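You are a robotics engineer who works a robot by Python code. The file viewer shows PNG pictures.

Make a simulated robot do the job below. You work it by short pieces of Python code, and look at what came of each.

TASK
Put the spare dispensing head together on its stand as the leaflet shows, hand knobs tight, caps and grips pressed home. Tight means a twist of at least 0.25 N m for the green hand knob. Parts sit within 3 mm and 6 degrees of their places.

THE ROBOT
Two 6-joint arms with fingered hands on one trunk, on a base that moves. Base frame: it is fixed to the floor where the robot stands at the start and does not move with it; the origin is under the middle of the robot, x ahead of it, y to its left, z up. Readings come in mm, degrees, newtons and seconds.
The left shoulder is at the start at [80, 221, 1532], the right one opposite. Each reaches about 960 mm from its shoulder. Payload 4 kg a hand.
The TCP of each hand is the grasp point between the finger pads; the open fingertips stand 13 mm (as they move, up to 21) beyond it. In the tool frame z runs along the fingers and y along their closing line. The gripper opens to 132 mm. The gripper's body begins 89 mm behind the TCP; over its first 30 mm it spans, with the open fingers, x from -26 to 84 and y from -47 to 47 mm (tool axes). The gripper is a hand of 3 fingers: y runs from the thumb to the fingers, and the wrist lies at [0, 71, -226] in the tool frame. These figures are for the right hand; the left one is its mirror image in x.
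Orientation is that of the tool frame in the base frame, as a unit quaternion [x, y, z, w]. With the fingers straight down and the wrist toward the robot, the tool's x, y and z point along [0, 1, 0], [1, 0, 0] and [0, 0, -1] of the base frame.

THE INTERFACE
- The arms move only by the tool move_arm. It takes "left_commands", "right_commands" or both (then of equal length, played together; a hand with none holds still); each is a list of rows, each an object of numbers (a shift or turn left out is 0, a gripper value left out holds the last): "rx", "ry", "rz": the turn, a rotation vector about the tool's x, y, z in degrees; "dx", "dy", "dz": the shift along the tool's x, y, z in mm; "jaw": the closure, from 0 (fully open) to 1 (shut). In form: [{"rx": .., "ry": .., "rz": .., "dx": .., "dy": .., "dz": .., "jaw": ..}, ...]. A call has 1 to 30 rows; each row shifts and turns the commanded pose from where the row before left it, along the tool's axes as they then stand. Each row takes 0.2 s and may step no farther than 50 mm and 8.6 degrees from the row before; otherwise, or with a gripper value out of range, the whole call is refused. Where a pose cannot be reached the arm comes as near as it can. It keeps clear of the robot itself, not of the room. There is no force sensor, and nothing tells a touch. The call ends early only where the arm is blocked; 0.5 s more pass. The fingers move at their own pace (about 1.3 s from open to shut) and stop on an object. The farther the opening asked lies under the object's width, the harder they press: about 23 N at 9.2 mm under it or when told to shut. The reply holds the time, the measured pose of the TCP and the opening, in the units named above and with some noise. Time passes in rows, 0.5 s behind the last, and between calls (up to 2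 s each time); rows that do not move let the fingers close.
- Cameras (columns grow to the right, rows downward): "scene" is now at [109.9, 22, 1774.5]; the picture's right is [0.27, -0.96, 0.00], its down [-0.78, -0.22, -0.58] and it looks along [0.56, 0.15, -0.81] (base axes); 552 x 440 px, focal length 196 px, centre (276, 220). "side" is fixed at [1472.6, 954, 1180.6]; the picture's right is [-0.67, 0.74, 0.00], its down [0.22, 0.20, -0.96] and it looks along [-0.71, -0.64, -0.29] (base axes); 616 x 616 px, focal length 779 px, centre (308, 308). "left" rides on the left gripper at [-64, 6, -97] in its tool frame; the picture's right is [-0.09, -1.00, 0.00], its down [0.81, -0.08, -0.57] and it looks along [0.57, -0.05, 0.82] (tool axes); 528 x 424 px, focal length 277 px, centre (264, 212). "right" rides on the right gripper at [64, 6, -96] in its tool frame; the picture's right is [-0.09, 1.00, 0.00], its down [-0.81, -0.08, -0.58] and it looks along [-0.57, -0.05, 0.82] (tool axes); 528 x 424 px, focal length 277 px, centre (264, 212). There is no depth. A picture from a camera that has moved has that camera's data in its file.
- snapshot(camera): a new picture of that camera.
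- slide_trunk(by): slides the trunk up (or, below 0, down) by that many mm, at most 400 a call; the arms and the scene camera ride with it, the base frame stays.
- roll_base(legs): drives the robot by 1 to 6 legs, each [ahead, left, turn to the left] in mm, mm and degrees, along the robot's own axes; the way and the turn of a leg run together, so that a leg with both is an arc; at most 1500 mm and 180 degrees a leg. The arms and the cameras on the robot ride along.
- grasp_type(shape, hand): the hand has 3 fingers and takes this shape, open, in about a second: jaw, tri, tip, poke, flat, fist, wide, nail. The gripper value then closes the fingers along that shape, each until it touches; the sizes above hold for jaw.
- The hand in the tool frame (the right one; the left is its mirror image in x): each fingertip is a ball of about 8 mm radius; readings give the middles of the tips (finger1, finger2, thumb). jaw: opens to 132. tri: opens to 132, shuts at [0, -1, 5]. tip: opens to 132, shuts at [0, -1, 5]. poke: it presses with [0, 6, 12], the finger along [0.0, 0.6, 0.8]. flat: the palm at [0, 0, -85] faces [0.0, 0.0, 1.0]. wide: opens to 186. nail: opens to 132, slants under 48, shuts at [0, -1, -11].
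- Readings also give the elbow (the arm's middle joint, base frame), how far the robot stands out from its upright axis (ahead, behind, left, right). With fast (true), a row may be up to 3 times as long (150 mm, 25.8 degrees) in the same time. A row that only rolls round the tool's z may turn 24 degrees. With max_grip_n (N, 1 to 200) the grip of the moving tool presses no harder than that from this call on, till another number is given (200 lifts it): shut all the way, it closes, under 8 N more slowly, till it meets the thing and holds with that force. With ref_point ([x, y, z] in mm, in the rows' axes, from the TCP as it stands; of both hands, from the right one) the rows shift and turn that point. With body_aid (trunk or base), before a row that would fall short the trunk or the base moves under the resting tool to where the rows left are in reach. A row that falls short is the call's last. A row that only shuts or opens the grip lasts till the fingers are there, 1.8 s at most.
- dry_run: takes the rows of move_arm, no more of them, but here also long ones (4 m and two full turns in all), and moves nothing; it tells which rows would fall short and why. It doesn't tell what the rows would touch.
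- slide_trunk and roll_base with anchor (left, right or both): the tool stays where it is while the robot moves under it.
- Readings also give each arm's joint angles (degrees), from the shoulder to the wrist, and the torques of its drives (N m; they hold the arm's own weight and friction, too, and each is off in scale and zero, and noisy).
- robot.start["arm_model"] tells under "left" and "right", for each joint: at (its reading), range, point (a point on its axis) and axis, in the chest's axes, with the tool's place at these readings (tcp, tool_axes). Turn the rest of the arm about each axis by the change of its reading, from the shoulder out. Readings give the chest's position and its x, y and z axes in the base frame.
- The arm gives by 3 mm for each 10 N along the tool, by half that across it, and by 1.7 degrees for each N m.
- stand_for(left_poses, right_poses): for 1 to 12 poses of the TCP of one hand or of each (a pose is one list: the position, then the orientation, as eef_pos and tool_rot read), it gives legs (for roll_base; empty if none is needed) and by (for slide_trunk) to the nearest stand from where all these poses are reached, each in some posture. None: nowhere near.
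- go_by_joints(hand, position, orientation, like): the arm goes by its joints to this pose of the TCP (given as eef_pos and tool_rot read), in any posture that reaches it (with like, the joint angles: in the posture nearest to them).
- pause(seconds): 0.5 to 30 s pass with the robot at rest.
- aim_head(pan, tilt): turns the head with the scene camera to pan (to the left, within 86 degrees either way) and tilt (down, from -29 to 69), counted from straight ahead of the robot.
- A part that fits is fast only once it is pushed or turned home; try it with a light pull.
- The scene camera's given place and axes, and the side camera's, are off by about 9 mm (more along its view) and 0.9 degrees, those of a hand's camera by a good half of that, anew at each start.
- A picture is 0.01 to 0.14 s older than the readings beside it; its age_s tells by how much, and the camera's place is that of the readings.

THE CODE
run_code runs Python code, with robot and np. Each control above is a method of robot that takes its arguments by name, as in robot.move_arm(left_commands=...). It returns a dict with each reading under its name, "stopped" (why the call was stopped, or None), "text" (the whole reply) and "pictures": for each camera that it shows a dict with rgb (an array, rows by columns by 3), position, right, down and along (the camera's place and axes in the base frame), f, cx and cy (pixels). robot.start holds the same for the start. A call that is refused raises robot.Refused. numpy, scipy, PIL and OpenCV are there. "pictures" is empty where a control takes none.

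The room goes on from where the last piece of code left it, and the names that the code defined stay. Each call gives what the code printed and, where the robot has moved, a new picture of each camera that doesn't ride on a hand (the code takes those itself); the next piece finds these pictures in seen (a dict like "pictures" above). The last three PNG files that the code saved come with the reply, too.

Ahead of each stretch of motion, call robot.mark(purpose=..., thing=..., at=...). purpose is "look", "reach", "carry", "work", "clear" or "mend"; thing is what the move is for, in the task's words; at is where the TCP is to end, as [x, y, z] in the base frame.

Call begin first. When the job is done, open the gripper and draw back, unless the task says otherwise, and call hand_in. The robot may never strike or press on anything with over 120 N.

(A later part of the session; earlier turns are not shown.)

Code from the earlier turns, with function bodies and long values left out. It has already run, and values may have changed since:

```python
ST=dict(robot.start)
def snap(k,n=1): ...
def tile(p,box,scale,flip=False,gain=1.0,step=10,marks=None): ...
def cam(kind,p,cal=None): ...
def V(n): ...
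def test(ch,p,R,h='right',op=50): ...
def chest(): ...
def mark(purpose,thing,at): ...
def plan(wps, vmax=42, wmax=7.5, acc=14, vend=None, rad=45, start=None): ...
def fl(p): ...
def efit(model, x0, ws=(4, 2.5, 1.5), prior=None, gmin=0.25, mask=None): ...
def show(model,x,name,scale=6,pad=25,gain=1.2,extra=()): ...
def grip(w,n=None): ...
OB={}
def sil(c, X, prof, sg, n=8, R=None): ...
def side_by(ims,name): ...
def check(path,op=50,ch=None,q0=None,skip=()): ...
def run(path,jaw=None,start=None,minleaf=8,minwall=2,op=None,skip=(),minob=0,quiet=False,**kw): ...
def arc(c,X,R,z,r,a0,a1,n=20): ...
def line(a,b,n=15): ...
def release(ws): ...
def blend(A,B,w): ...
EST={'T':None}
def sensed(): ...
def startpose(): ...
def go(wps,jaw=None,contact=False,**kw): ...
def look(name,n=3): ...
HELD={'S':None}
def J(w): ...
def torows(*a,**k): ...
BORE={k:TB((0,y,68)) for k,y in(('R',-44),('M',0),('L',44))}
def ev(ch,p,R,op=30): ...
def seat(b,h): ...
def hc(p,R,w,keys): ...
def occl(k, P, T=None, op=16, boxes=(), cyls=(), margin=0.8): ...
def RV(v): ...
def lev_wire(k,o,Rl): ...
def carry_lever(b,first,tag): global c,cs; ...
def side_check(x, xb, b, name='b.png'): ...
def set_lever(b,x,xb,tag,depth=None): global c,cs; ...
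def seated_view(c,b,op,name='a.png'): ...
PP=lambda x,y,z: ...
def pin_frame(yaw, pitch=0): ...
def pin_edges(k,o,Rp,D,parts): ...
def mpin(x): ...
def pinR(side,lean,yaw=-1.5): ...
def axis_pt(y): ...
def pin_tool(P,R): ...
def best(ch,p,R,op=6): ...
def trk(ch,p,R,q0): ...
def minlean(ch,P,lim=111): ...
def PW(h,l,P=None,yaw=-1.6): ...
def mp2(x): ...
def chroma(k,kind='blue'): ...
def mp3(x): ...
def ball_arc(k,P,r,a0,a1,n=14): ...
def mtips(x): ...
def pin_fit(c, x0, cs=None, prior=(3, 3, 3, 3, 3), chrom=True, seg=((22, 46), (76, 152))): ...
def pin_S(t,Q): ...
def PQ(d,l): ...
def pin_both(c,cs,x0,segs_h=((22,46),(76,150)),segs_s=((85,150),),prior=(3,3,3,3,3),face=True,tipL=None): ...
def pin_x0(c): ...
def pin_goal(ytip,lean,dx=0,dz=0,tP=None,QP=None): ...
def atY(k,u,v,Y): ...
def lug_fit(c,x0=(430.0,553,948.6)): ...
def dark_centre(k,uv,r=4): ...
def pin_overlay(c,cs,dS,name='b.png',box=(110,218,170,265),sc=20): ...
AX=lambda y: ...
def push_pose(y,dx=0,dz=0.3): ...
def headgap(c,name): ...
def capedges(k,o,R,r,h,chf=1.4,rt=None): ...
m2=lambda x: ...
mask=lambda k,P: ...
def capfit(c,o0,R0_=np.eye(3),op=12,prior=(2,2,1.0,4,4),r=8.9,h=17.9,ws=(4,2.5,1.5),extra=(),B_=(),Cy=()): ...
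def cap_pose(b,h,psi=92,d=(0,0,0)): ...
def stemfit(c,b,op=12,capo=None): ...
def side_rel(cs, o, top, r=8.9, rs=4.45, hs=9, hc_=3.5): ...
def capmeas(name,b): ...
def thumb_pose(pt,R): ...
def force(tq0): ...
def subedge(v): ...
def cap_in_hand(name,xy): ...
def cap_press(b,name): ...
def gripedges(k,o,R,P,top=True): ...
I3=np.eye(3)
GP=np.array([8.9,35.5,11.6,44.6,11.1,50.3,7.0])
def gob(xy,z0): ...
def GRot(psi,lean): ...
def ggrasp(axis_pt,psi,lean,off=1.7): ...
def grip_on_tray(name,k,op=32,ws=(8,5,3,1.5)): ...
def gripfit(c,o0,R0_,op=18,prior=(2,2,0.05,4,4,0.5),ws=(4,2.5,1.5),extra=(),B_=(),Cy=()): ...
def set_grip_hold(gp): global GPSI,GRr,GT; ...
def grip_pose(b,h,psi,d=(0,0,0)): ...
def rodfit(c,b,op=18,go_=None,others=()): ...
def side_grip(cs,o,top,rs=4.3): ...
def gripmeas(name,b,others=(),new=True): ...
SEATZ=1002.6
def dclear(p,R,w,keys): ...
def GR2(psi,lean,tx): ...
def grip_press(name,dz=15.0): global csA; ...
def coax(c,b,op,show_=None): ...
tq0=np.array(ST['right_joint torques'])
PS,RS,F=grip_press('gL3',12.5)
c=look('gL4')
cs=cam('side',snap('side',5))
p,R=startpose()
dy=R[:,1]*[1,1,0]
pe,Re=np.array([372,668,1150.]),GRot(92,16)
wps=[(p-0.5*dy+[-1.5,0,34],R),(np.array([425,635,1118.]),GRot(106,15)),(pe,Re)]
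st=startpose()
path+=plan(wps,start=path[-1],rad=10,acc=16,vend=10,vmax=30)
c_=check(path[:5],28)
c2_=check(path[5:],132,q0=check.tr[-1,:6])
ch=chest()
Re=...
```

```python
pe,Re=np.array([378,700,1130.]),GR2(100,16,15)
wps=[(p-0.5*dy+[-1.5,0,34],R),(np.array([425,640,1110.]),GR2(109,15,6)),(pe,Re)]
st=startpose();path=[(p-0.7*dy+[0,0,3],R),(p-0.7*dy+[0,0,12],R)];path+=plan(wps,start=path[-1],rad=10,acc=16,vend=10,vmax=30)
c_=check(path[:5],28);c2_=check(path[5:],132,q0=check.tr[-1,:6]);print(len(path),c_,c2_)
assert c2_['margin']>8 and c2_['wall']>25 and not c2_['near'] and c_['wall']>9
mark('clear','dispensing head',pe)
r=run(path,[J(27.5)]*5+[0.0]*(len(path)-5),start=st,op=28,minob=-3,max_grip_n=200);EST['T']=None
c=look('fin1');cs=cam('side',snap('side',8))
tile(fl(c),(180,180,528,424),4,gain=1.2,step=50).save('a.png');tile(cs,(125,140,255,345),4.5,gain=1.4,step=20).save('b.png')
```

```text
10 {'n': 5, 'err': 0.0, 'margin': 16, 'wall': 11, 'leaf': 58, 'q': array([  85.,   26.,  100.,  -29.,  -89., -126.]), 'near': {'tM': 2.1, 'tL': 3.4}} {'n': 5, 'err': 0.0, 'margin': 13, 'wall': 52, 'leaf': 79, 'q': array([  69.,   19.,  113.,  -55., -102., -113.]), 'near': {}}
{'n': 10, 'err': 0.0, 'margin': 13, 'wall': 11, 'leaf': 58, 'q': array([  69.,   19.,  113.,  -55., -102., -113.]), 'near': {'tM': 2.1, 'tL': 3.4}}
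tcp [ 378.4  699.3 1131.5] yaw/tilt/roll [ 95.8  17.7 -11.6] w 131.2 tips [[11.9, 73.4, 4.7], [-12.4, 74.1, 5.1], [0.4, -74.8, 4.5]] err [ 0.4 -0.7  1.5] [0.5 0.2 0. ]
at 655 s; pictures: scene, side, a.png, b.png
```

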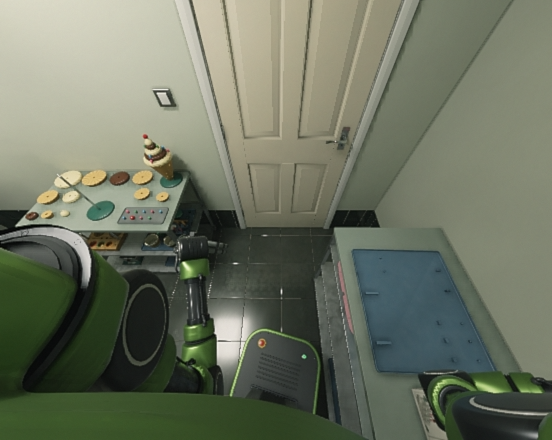

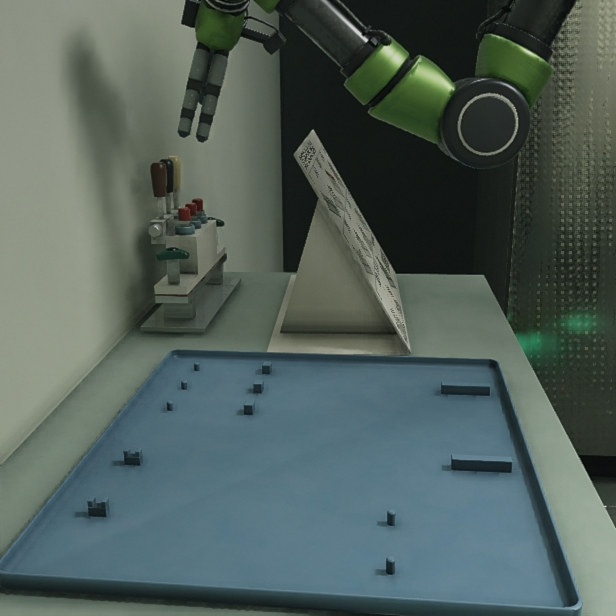

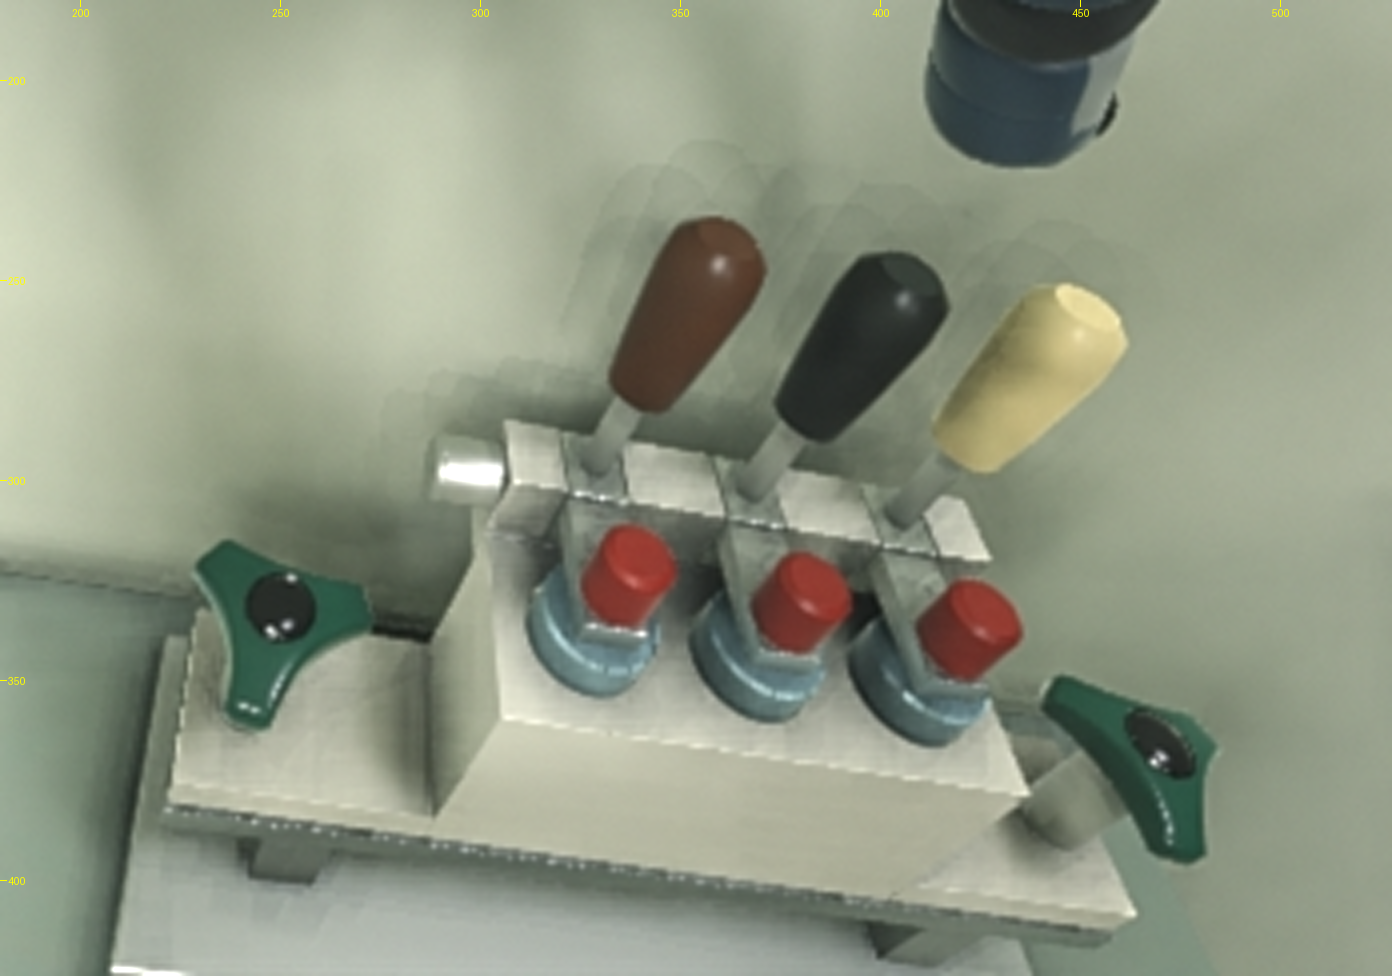

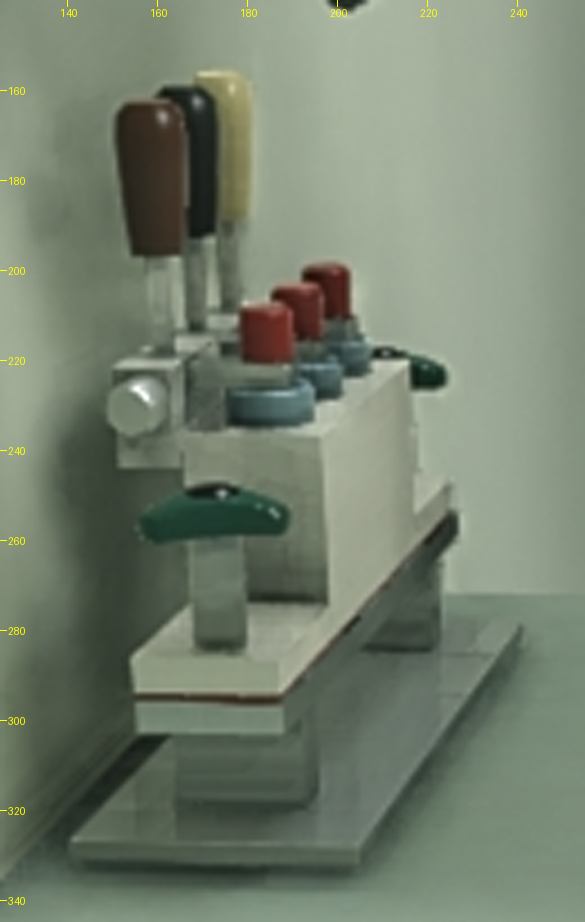

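```python
c=V('fin1')
def mbody(x):
    o=np.array(x[:3]);Rb=RV(x[3:6]);T=lambda P:np.asarray(P,float)@Rb.T+o;M=[]
    for y0,y1 in((-68,-52.7),(-35.4,-8.6),(8.6,35.4),(52.7,68)):
        M+=[(c,T(line((26.3,y0+1.5,22.3),(26.3,y1-1.5,22.3),8)))]+[(c,T(line((28,y,22.3),(44,y,22.3),6))) for y in(y0,y1)]
    M+=[(c,T(line((46.3,54,22.3),(46.3,66,22.3),6))),(c,T(line((46.3,20,22.3),(46.3,34,22.3),6)))]
    M+=[(c,T(line((-23.6,-66,0),(-23.6,66,0),40))),(c,T(line((-22,68,0),(15,68,0),12))),(c,T(line((-22,-68,0),(-5,-68,0),8))),(c,T(line((-23.6,68,-3),(-23.6,68,-50),12)))]
    M+=[(c,arc(c,T((0,44*j,0)),Rb,0,15,-60,40,14)) for j in(-1,0,1)]
    return M
xb=efit(mbody,[430,553,948.5,0,0,-1.5],ws=(5,3,2,1.2),prior=[4,4,4,.3,.3,.5],gmin=0.12);print('body',xb,efit.info)
ob,Rb=xb[:3],RV(xb[3:6]);MM=mbody(xb)
for j,b in zip((-1,0,1),'RML'):
    piv=ob+Rb@[36.3,44*j,11.4]
    def mg(x):
        Rl=Rb@RV([x[1],x[2],0]);P0=piv+Rb@[0,x[0],0];f=P0+Rl[:,2]*10.7;o=P0+Rl[:,2]*(42.8+x[3])
        return [(c,sil(c,f,((2,4.05),(22,4.05)),sg,n=10,R=Rl)) for sg in(-1,1)]+gripedges(c,o,Rl,GP+np.array([1,0,1,0,1,1,1])*x[4])
    x=efit(mg,[0,0,0,0,0],ws=(5,3,2,1.2),prior=[0.4,4,4,0.5,0.3],gmin=0.1);MM+=mg(x)
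    Rl=RV([x[1],x[2],0]);print(b,'lever dy %.1f tilt %.1f %.1f  grip dz %.1f'%tuple(x[:4]),'grip middle off by',(Rl[:,2]*68+[0,x[0],-68]).round(1),efit.info)
    mc=lambda x:capedges(c,ob+Rb@[x[0],44*j+x[1],21+x[2]],Rb,8.8,17.7,1.8)
    x=efit(mc,[0,0,0],ws=(4,2.5,1.2),prior=[0.3,2,2],gmin=0.1);MM+=mc(x);print('   cap',x,efit.info)
show(lambda _:MM,0,'a.png',scale=7,pad=14)
```

```text
body [429.7 553.3 947.3  -0.2  -0.2  -1.7] n 206/206 med 0.12
R lever dy -0.3 tilt 1.3 0.9  grip dz 1.1 grip middle off by [ 1.  -1.8 -0. ] n 112/112 med 0.20
   cap [ 2.6 -3.3 -3. ] n 52/52 med 0.19
M lever dy -0.2 tilt 0.7 0.4  grip dz 2.3 grip middle off by [ 0.5 -1.  -0. ] n 112/112 med 0.11
   cap [ 0.1 -0.5  0.4] n 52/52 med 0.13
L lever dy -0.1 tilt 0.9 0.8  grip dz 1.5 grip middle off by [ 1.  -1.1 -0. ] n 112/112 med 0.10
   cap [-0.  -0.7  0. ] n 52/52 med 0.17
at 655 s; pictures: a.png
```

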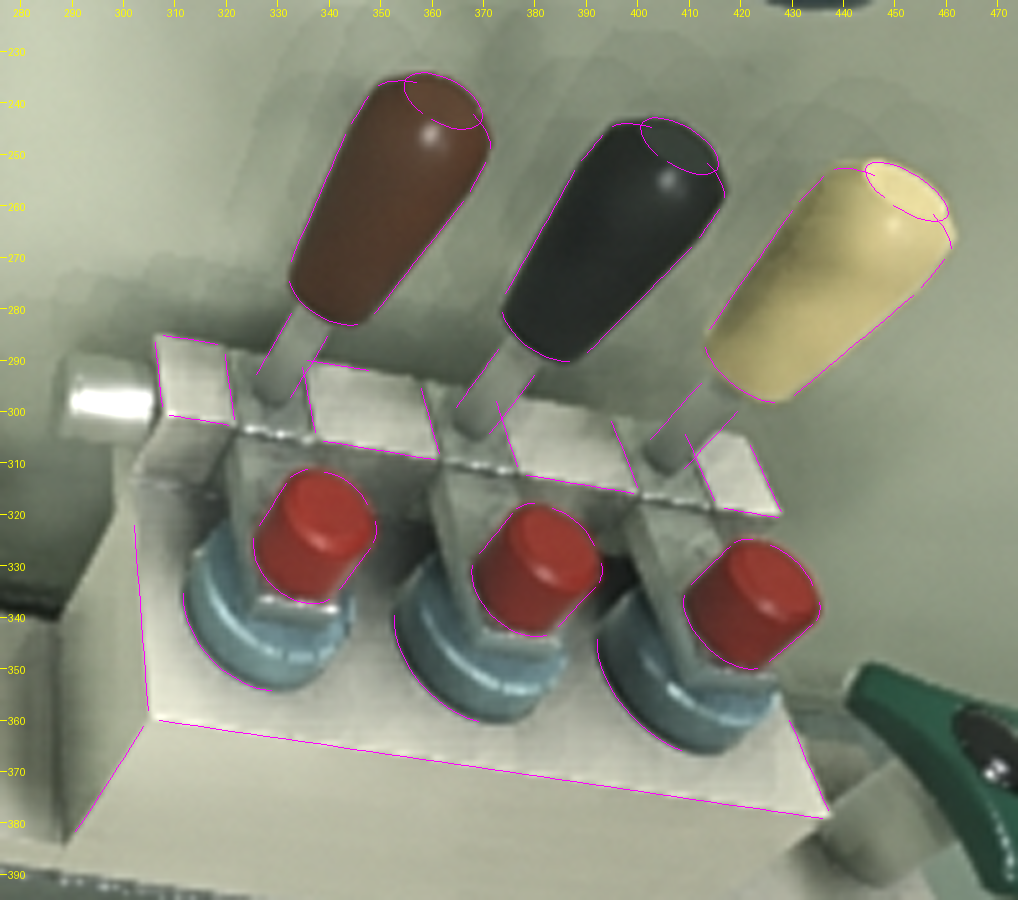

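```python
def cap_vs_piston(c,b,op,name=None):
    def m(x):
        o=np.array([x[0],x[1],x[2]]);Rc=RV([x[5],x[6],0]);oc=o+[x[3],x[4],30]-Rc[:,2]*9
        M=[(c,arc(c,o,I3,0,15.0,-65,65,20))]+[(c,sil(c,o,((1,15),(10.5,15)),sg,n=5)) for sg in(-1,1)]+[(c,arc(c,o,I3,11.7,15.0,75,120,8)),(c,arc(c,o,I3,11.7,15.0,240,285,8))]
        return M+capedges(c,oc,Rc,8.8+x[7],17.7,1.8)+[(c,arc(c,oc,Rc,15.6,8.8+x[7],-60,60,12))]
    mask=lambda k,P:occl(k,P,c['tool'],op,[],[])
    x=efit(m,[*BORE[b],0,0,0,0,0],ws=(5,3,2,1.2),prior=[3,3,0.3,2,2,4,4,0.3],mask=mask,gmin=0.12)
    print(b,'piston',x[:3],'cap offset',x[3:5].round(2).tolist(),'tilt',x[5:7],efit.info)
    if name:show(lambda y:[(k,P[mask(k,P)]) for k,P in m(y) if mask(k,P).sum()>1],x,name,scale=8,pad=10)
for n,op,nm in(('cR9',21,'a.png'),('cR10',11,None),('cR11',21,'b.png'),('cM1',11,None)):print(n,end=' ');cap_vs_piston(V(n),'R',op,nm)
print('cL1',end=' ');cap_vs_piston(V('cL1'),'M',9)
```

```text
cR9 R piston [429.  510.  948.4] cap offset [0.9, -0.16] tilt [1.6 0.5] n 96/110 med 0.29
cR10 R piston [429.5 509.9 948.3] cap offset [2.75, -0.56] tilt [  4.3 -14.9] n 65/110 med 0.26
cR11 R piston [429.5 510.2 948.4] cap offset [0.55, -0.88] tilt [-0.4  4.2] n 96/110 med 0.24
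cM1 R piston [428.5 509.3 948.3] cap offset [0.62, -0.68] tilt [0.1 2.4] n 107/110 med 0.16
cL1 M piston [429.6 554.3 948.5] cap offset [0.45, -0.42] tilt [-0.1  1.8] n 108/110 med 0.20
at 655 s; pictures: a.png, b.png
```

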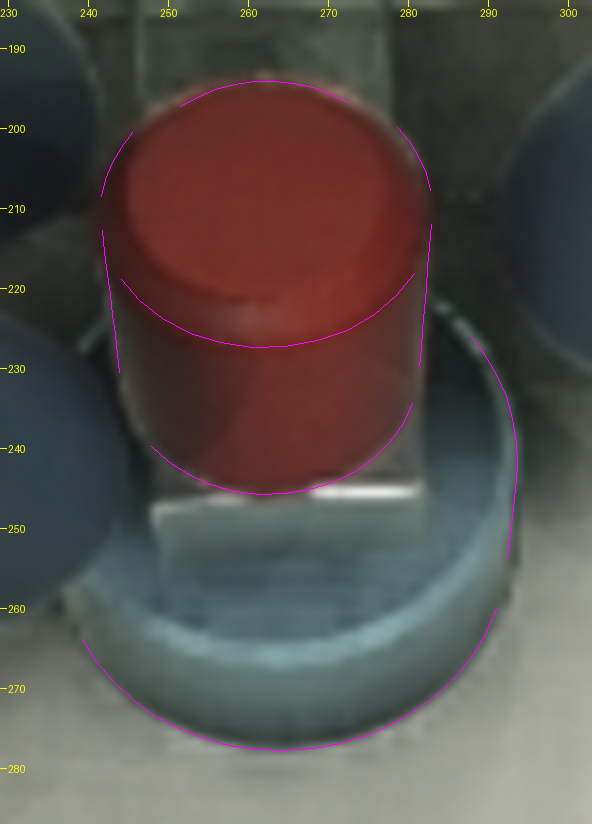

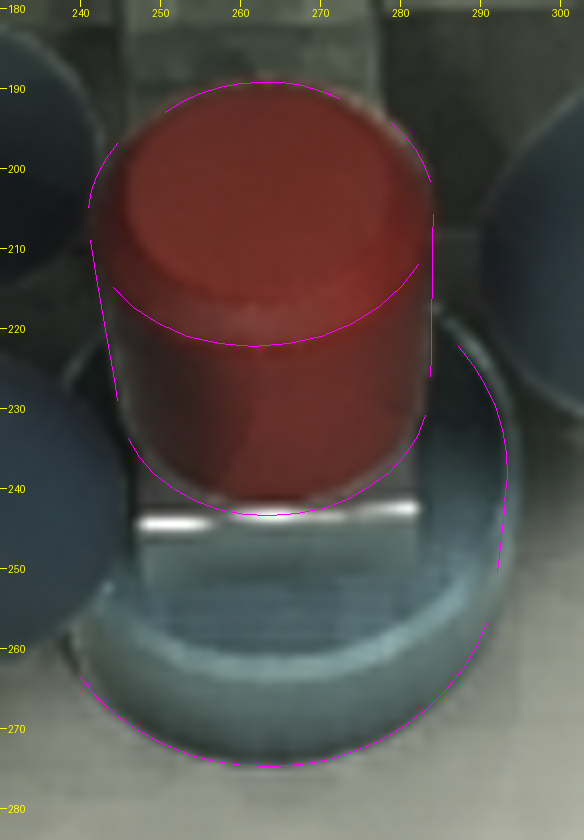

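```python
Rp_=GRot(90,10);ctop=np.array([429.0,509.3,987.3]);TH=np.array([0.2,-2.0,10.6])
phov=ctop+[-1.5,0,7.5]-Rp_@TH
ch=chest()
for dz in(0,-9):
    q=phov+[0,0,dz];print(q,ev(ch,q,Rp_),[(k,dclear(q,Rp_,-6,[k]),hc(q,Rp_,0,[k])[0]) for k in('tR','tM','lvR','lvM','pM')])
wps=[(np.array([392,590,1095.]),GR2(94,14,5)),(phov+[-12,4,48],Rp_),(phov,Rp_)]
st=startpose();path=plan(wps,start=st,vmax=32,acc=12,vend=7,rad=25);print(len(path),check(path,0),check.tr[:,7].round())
print([(round(q[0][2]),hc(*q,w,['tR','tM','tL'])[:2]) for q,w in zip(path,np.maximum(0,132-20*np.arange(len(path))))])
```

```text
[ 425.8  510.9 1005.3] m11 l45 j 29 [('tR', np.float64(9.7), np.float64(10.7)), ('tM', np.float64(10.6), np.float64(10.3)), ('lvR', np.float64(15.9), np.float64(16.9)), ('lvM', np.float64(18.8), np.float64(19.1)), ('pM', np.float64(15.8), np.float64(15.2))]
[425.8 510.9 996.3] m11 l41 j 29 [('tR', np.float64(11.9), np.float64(12.7)), ('tM', np.float64(10.6), np.float64(10.7)), ('lvR', np.float64(13.5), np.float64(13.6)), ('lvM', np.float64(18.2), np.float64(17.9)), ('pM', np.float64(8.8), np.float64(8.1))]
11 {'n': 11, 'err': 0.0, 'margin': 11, 'wall': 53, 'leaf': 45, 'q': array([  96.,   30.,   78.,  -32.,  -85., -111.]), 'near': {'pR': 5.3, 'tR': 10.7, 'tM': 10.3}} [13. 14. 16. 17. 18. 16. 13. 11. 11. 11. 11.]
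[(1128, (np.float64(106.7), 'tL')), (1121, (np.float64(96.1), 'tL')), (1111, (np.float64(85.5), 'tL')), (1101, (np.float64(74.6), 'tM')), (1090, (np.float64(57.1), 'tL')), (1076, (np.float64(43.1), 'tL')), (1061, (np.float64(27.1), 'tM')), (1043, (np.float64(18.9), 'tM')), (1025, (np.float64(14.4), 'tR')), (1012, (np.float64(11.8), 'tM')), (1005, (np.float64(10.3), 'tM'))]
at 655 s; pictures: none, as the robot has not moved
```

```python
mark('mend','red cap',phov+[0,0,-8])
r=go(wps,vmax=32,acc=12,vend=7,rad=25,op=0,jaw=1.0,max_grip_n=200)
c=look('cR12');cs=cam('side',snap('side',5));tq0=np.array(ST['right_joint torques'])
xb,mb=stemfit(c,'R',op=0,capo=BORE['R']+[0,0,21]);p,R=startpose();tip=p+R@np.array(ST['right_fingertips'][2]);print('bore',xb,efit.info,'thumb centre - cap top',tip-(xb+[0,0,38.8]))
side_by([tile(fl(c),(200,170,340,310),6,gain=1.3,step=20),tile(cs,(160,160,220,230),12,gain=1.3)],'a.png')
```

```text
{'n': 11, 'err': 0.0, 'margin': 11, 'wall': 53, 'leaf': 45, 'q': array([  96.,   30.,   78.,  -32.,  -85., -111.]), 'near': {'pR': 5.3, 'tR': 10.7, 'tM': 10.3}}
tcp [ 426.3  510.5 1005.8] yaw/tilt/roll [90.2 10.2  1.9] w 58.0 tips [[12.2, 33.9, 4.1], [-12.1, 35.1, 4.8], [0.2, -39.4, 4.0]] err [ 0.5 -0.4  0.5] [-0.1 -0.2 -0.1]
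sensed - aim [ 0.6 -0.8  0.1]
bore [429.6 510.1 948.9] n 87/108 med 0.24 thumb centre - cap top [ -2.7 -39.   12.5]
at 659 s; pictures: scene, side, a.png
```

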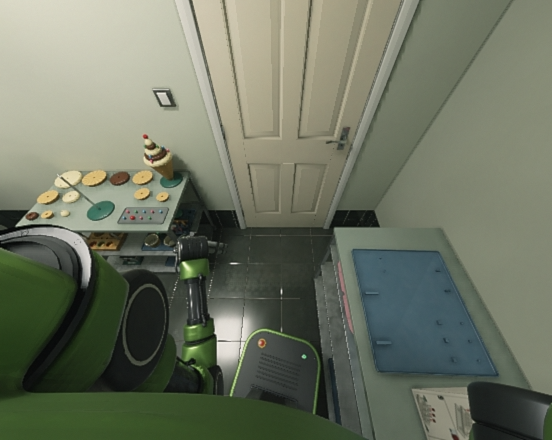

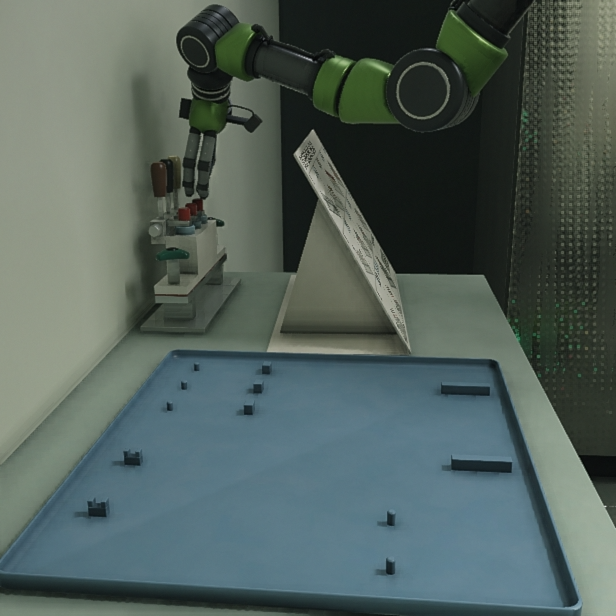

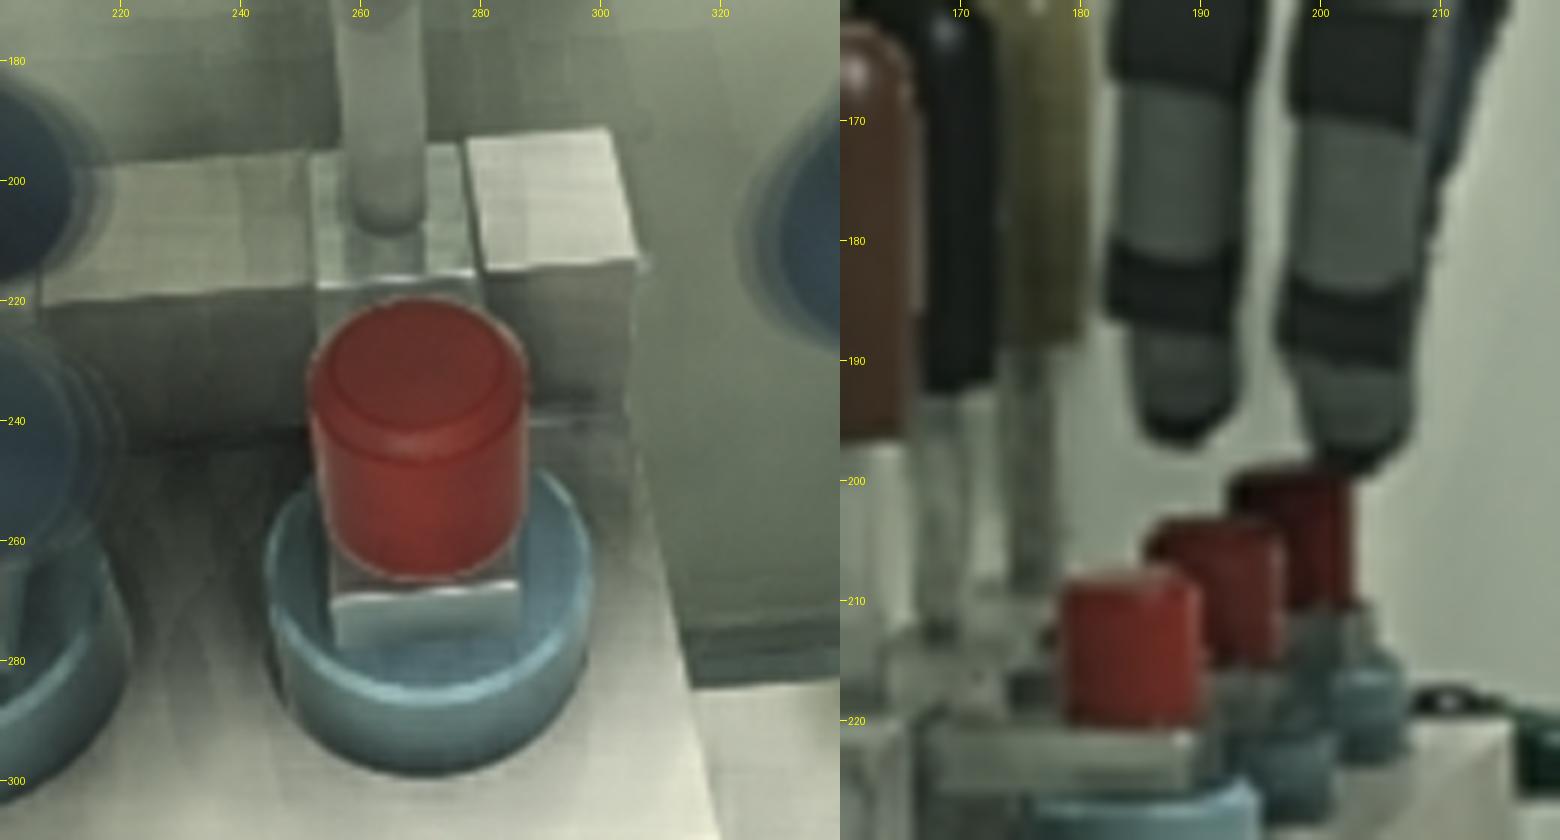

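```python
p,R=startpose();pu=p+[0.5,1.8,0];pe_=p+[0.3,0.8,-21]
mark('mend','red cap',p+[0.4,1,-7])
grip(0,200)
if ST['right_width']<3:
    path=[(p+[0.5,1.5,-1.5],R)]+[(pu+(pe_-pu)*t,R) for t in np.linspace(0,1,6)[1:]]
    r=run(path,1.0,start=(p,R),op=0,minob=-35);EST['T']=(pe_,R);print('sensed-aim',sensed()[0]-pe_,'force',force(tq0))
c=look('cR13');cs=cam('side',snap('side',5))
side_by([tile(fl(c),(200,170,340,310),6,gain=1.3,step=20),tile(cs,(160,160,220,230),12,gain=1.3)],'a.png')
```

```text
grip: tcp [ 425.1  510.8 1005.4] yaw/tilt/roll [90.2 10.2  1.9] w 0.2 tips [[12.2, 2.5, 4.0], [-11.5, 3.3, 4.1], [-0.3, -1.8, 2.1]] None
{'n': 6, 'err': 0.0, 'margin': 11, 'wall': 53, 'leaf': 37, 'q': array([  96.,   29.,   76.,  -32.,  -82., -109.]), 'near': {'body': 12.0, 'pR': -11.3, 'pM': -0.6, 'lvR': 2.1, 'lvM': 10.8, 'tR': 10.3, 'tM': 9.3}}
tcp [424.9 510.8 996.9] yaw/tilt/roll [90.3 10.8  1.7] w 0.2 tips [[12.6, 2.7, 2.6], [-12.4, 2.0, 2.6], [0.3, 1.0, -0.5]] err [-1.7 -0.3 12.5] [-0.2 -0.7  0. ]
sensed-aim [-1.5 -0.6 12.9] force [-0.4 -0.3 19.3]
at 662 s; pictures: scene, side, a.png
```

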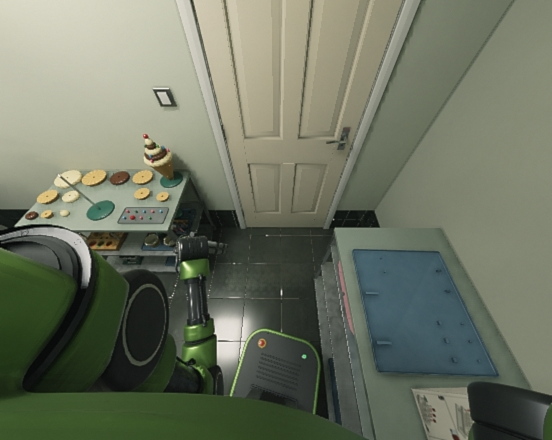

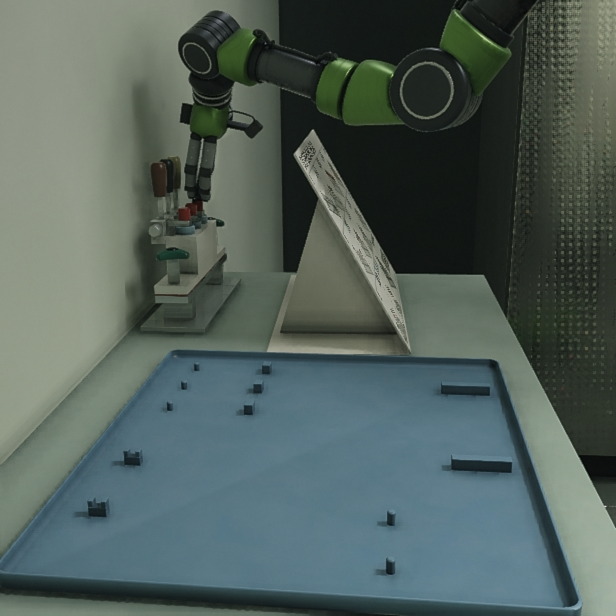

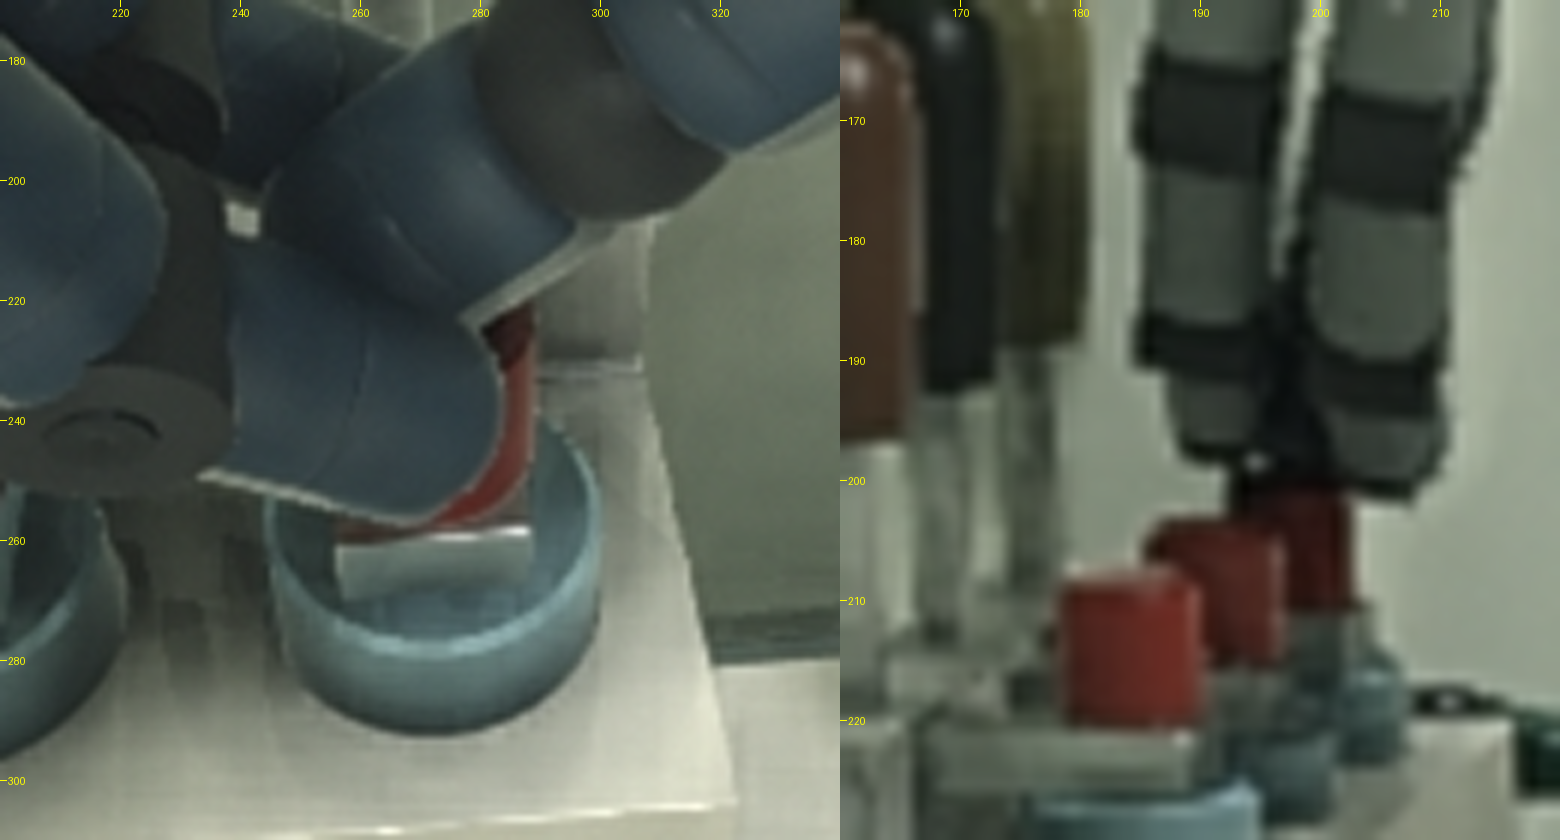

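```python
p,R=startpose()
r=go([(p+[0.8,0,-4.5],R)],vmax=5,op=0,contact=True,minob=-40);F=force(tq0);print('force',F)
p,R=startpose();pe,Re=np.array([378,700,1130.]),GR2(100,16,15)
wps=[(np.array([426,511,1010.]),R),(np.array([412,516,1056.]),R),(np.array([392,590,1098.]),GR2(94,14,5)),(pe,Re)]
path=plan(wps,start=(p,R),vmax=34,acc=14,vend=10,rad=14);n0=[i for i,q in enumerate(path) if q[0][2]>1030][0]
c_=check(path[n0:],132);print(len(path),n0,c_,check(path[2:],0))
assert F[2]>22.5 and c_['margin']>8 and c_['wall']>20 and min(list(c_['near'].values())+[99])>6
mark('clear','dispensing head',pe)
r=run(path,[1.0]*n0+[0.0]*(len(path)-n0),start=(p,R),op=0,minob=-40);EST['T']=None
if ST['right_width']<120:release([132])
c=look('fin2');cs=cam('side',snap('side',8))
tile(fl(c),(180,180,528,424),4,gain=1.2,step=50).save('a.png');tile(cs,(125,140,255,345),4.5,gain=1.4,step=20).save('b.png')
```

```text
{'n': 1, 'err': 0.0, 'margin': 11, 'wall': 52, 'leaf': 37, 'q': array([  96.,   30.,   74.,  -32.,  -81., -109.]), 'near': {'body': 9.1, 'pR': -11.2, 'pM': -1.0, 'lvR': -2.0, 'lvM': 6.7, 'tM': 10.2}}
tcp [425.7 510.1 996. ] yaw/tilt/roll [90.4 11.1  1.6] w 0.2 tips [[12.6, 2.7, 2.6], [-11.9, 0.9, 3.6], [0.2, 1.0, -1.4]] err [-1.6 -1.1 16.1] [-0.3 -1.   0.1]
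sensed - aim [-1.4 -1.5 16.5]
force [-1.   1.3 26.9]
11 2 {'n': 9, 'err': 0.0, 'margin': 11, 'wall': 62, 'leaf': 66, 'q': array([  70.,   19.,  112.,  -55., -101., -113.]), 'near': {}} {'n': 9, 'err': 0.0, 'margin': 11, 'wall': 65, 'leaf': 66, 'q': array([  70.,   19.,  112.,  -55., -101., -113.]), 'near': {}}
{'n': 11, 'err': 0.0, 'margin': 11, 'wall': 53, 'leaf': 43, 'q': array([  70.,   19.,  112.,  -55., -101., -113.]), 'near': {'pR': -7.5, 'pM': 4.9, 'lvR': 9.7, 'tM': 10.7}}
tcp [ 377.9  701.1 1129.5] yaw/tilt/roll [ 95.6  17.9 -12. ] w 131.9 tips [[12.2, 74.4, 5.9], [-12.0, 73.6, 4.6], [0.1, -74.8, 4.5]] err [-0.1  1.1 -0.5] [ 0.1 -0.1 -0.2]
at 665 s; pictures: scene, side, a.png, b.png
```

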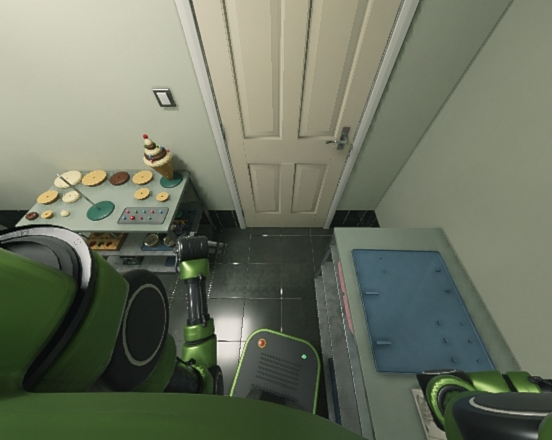

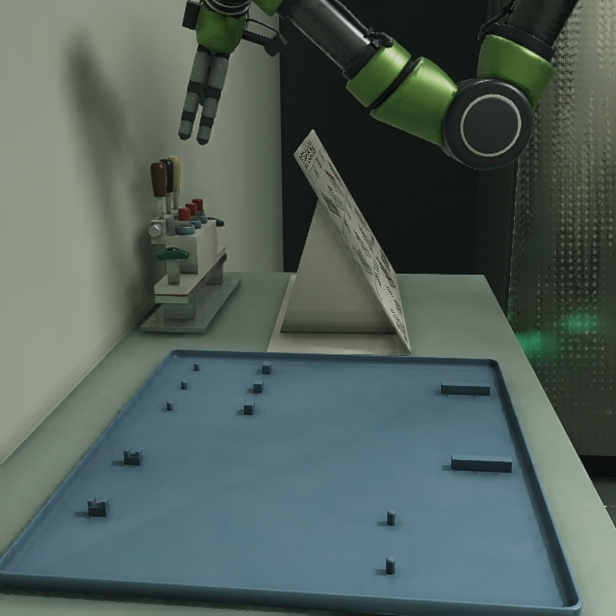

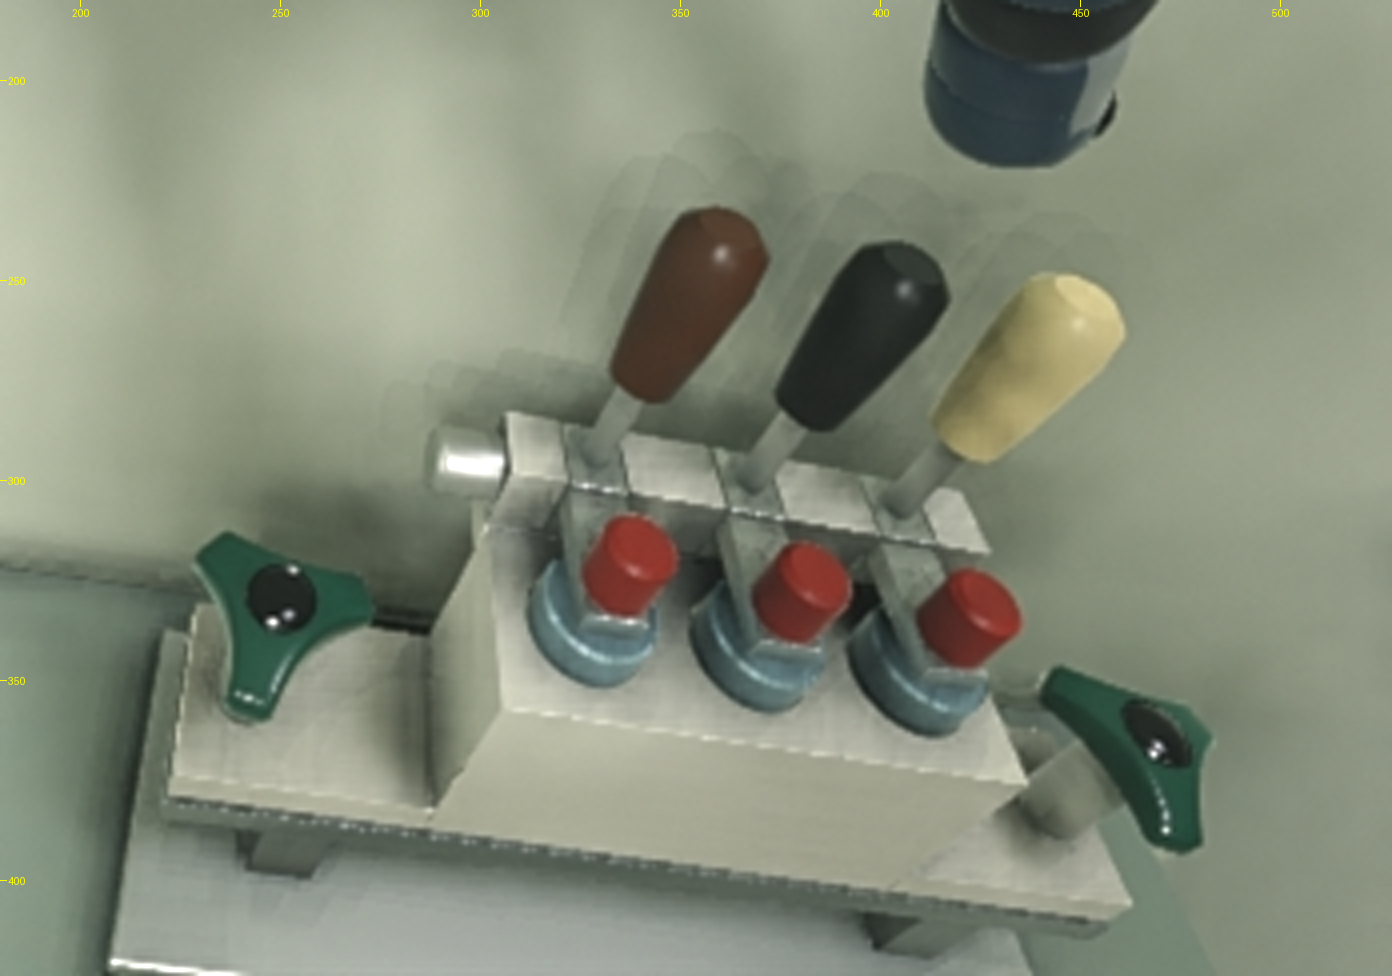

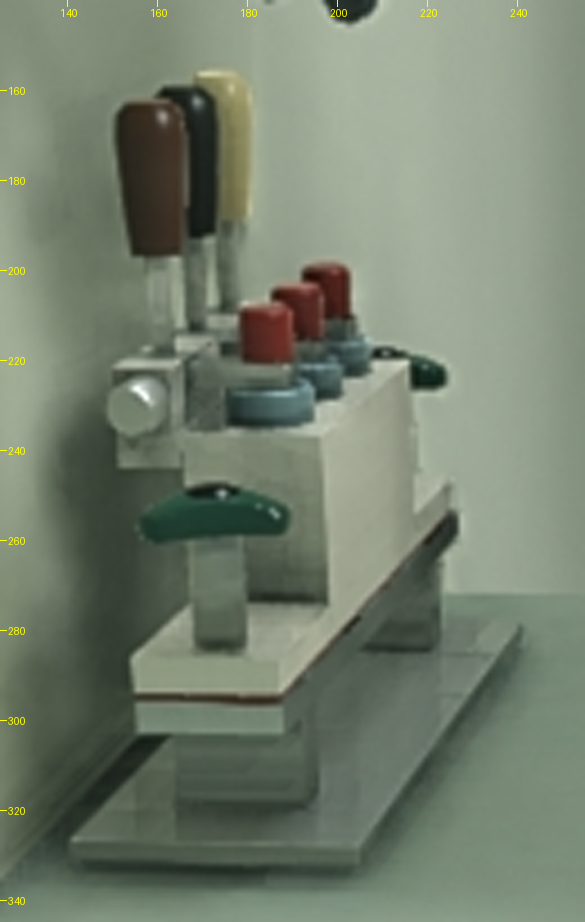

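Request:
hand_in()

```text
Handed in.
```

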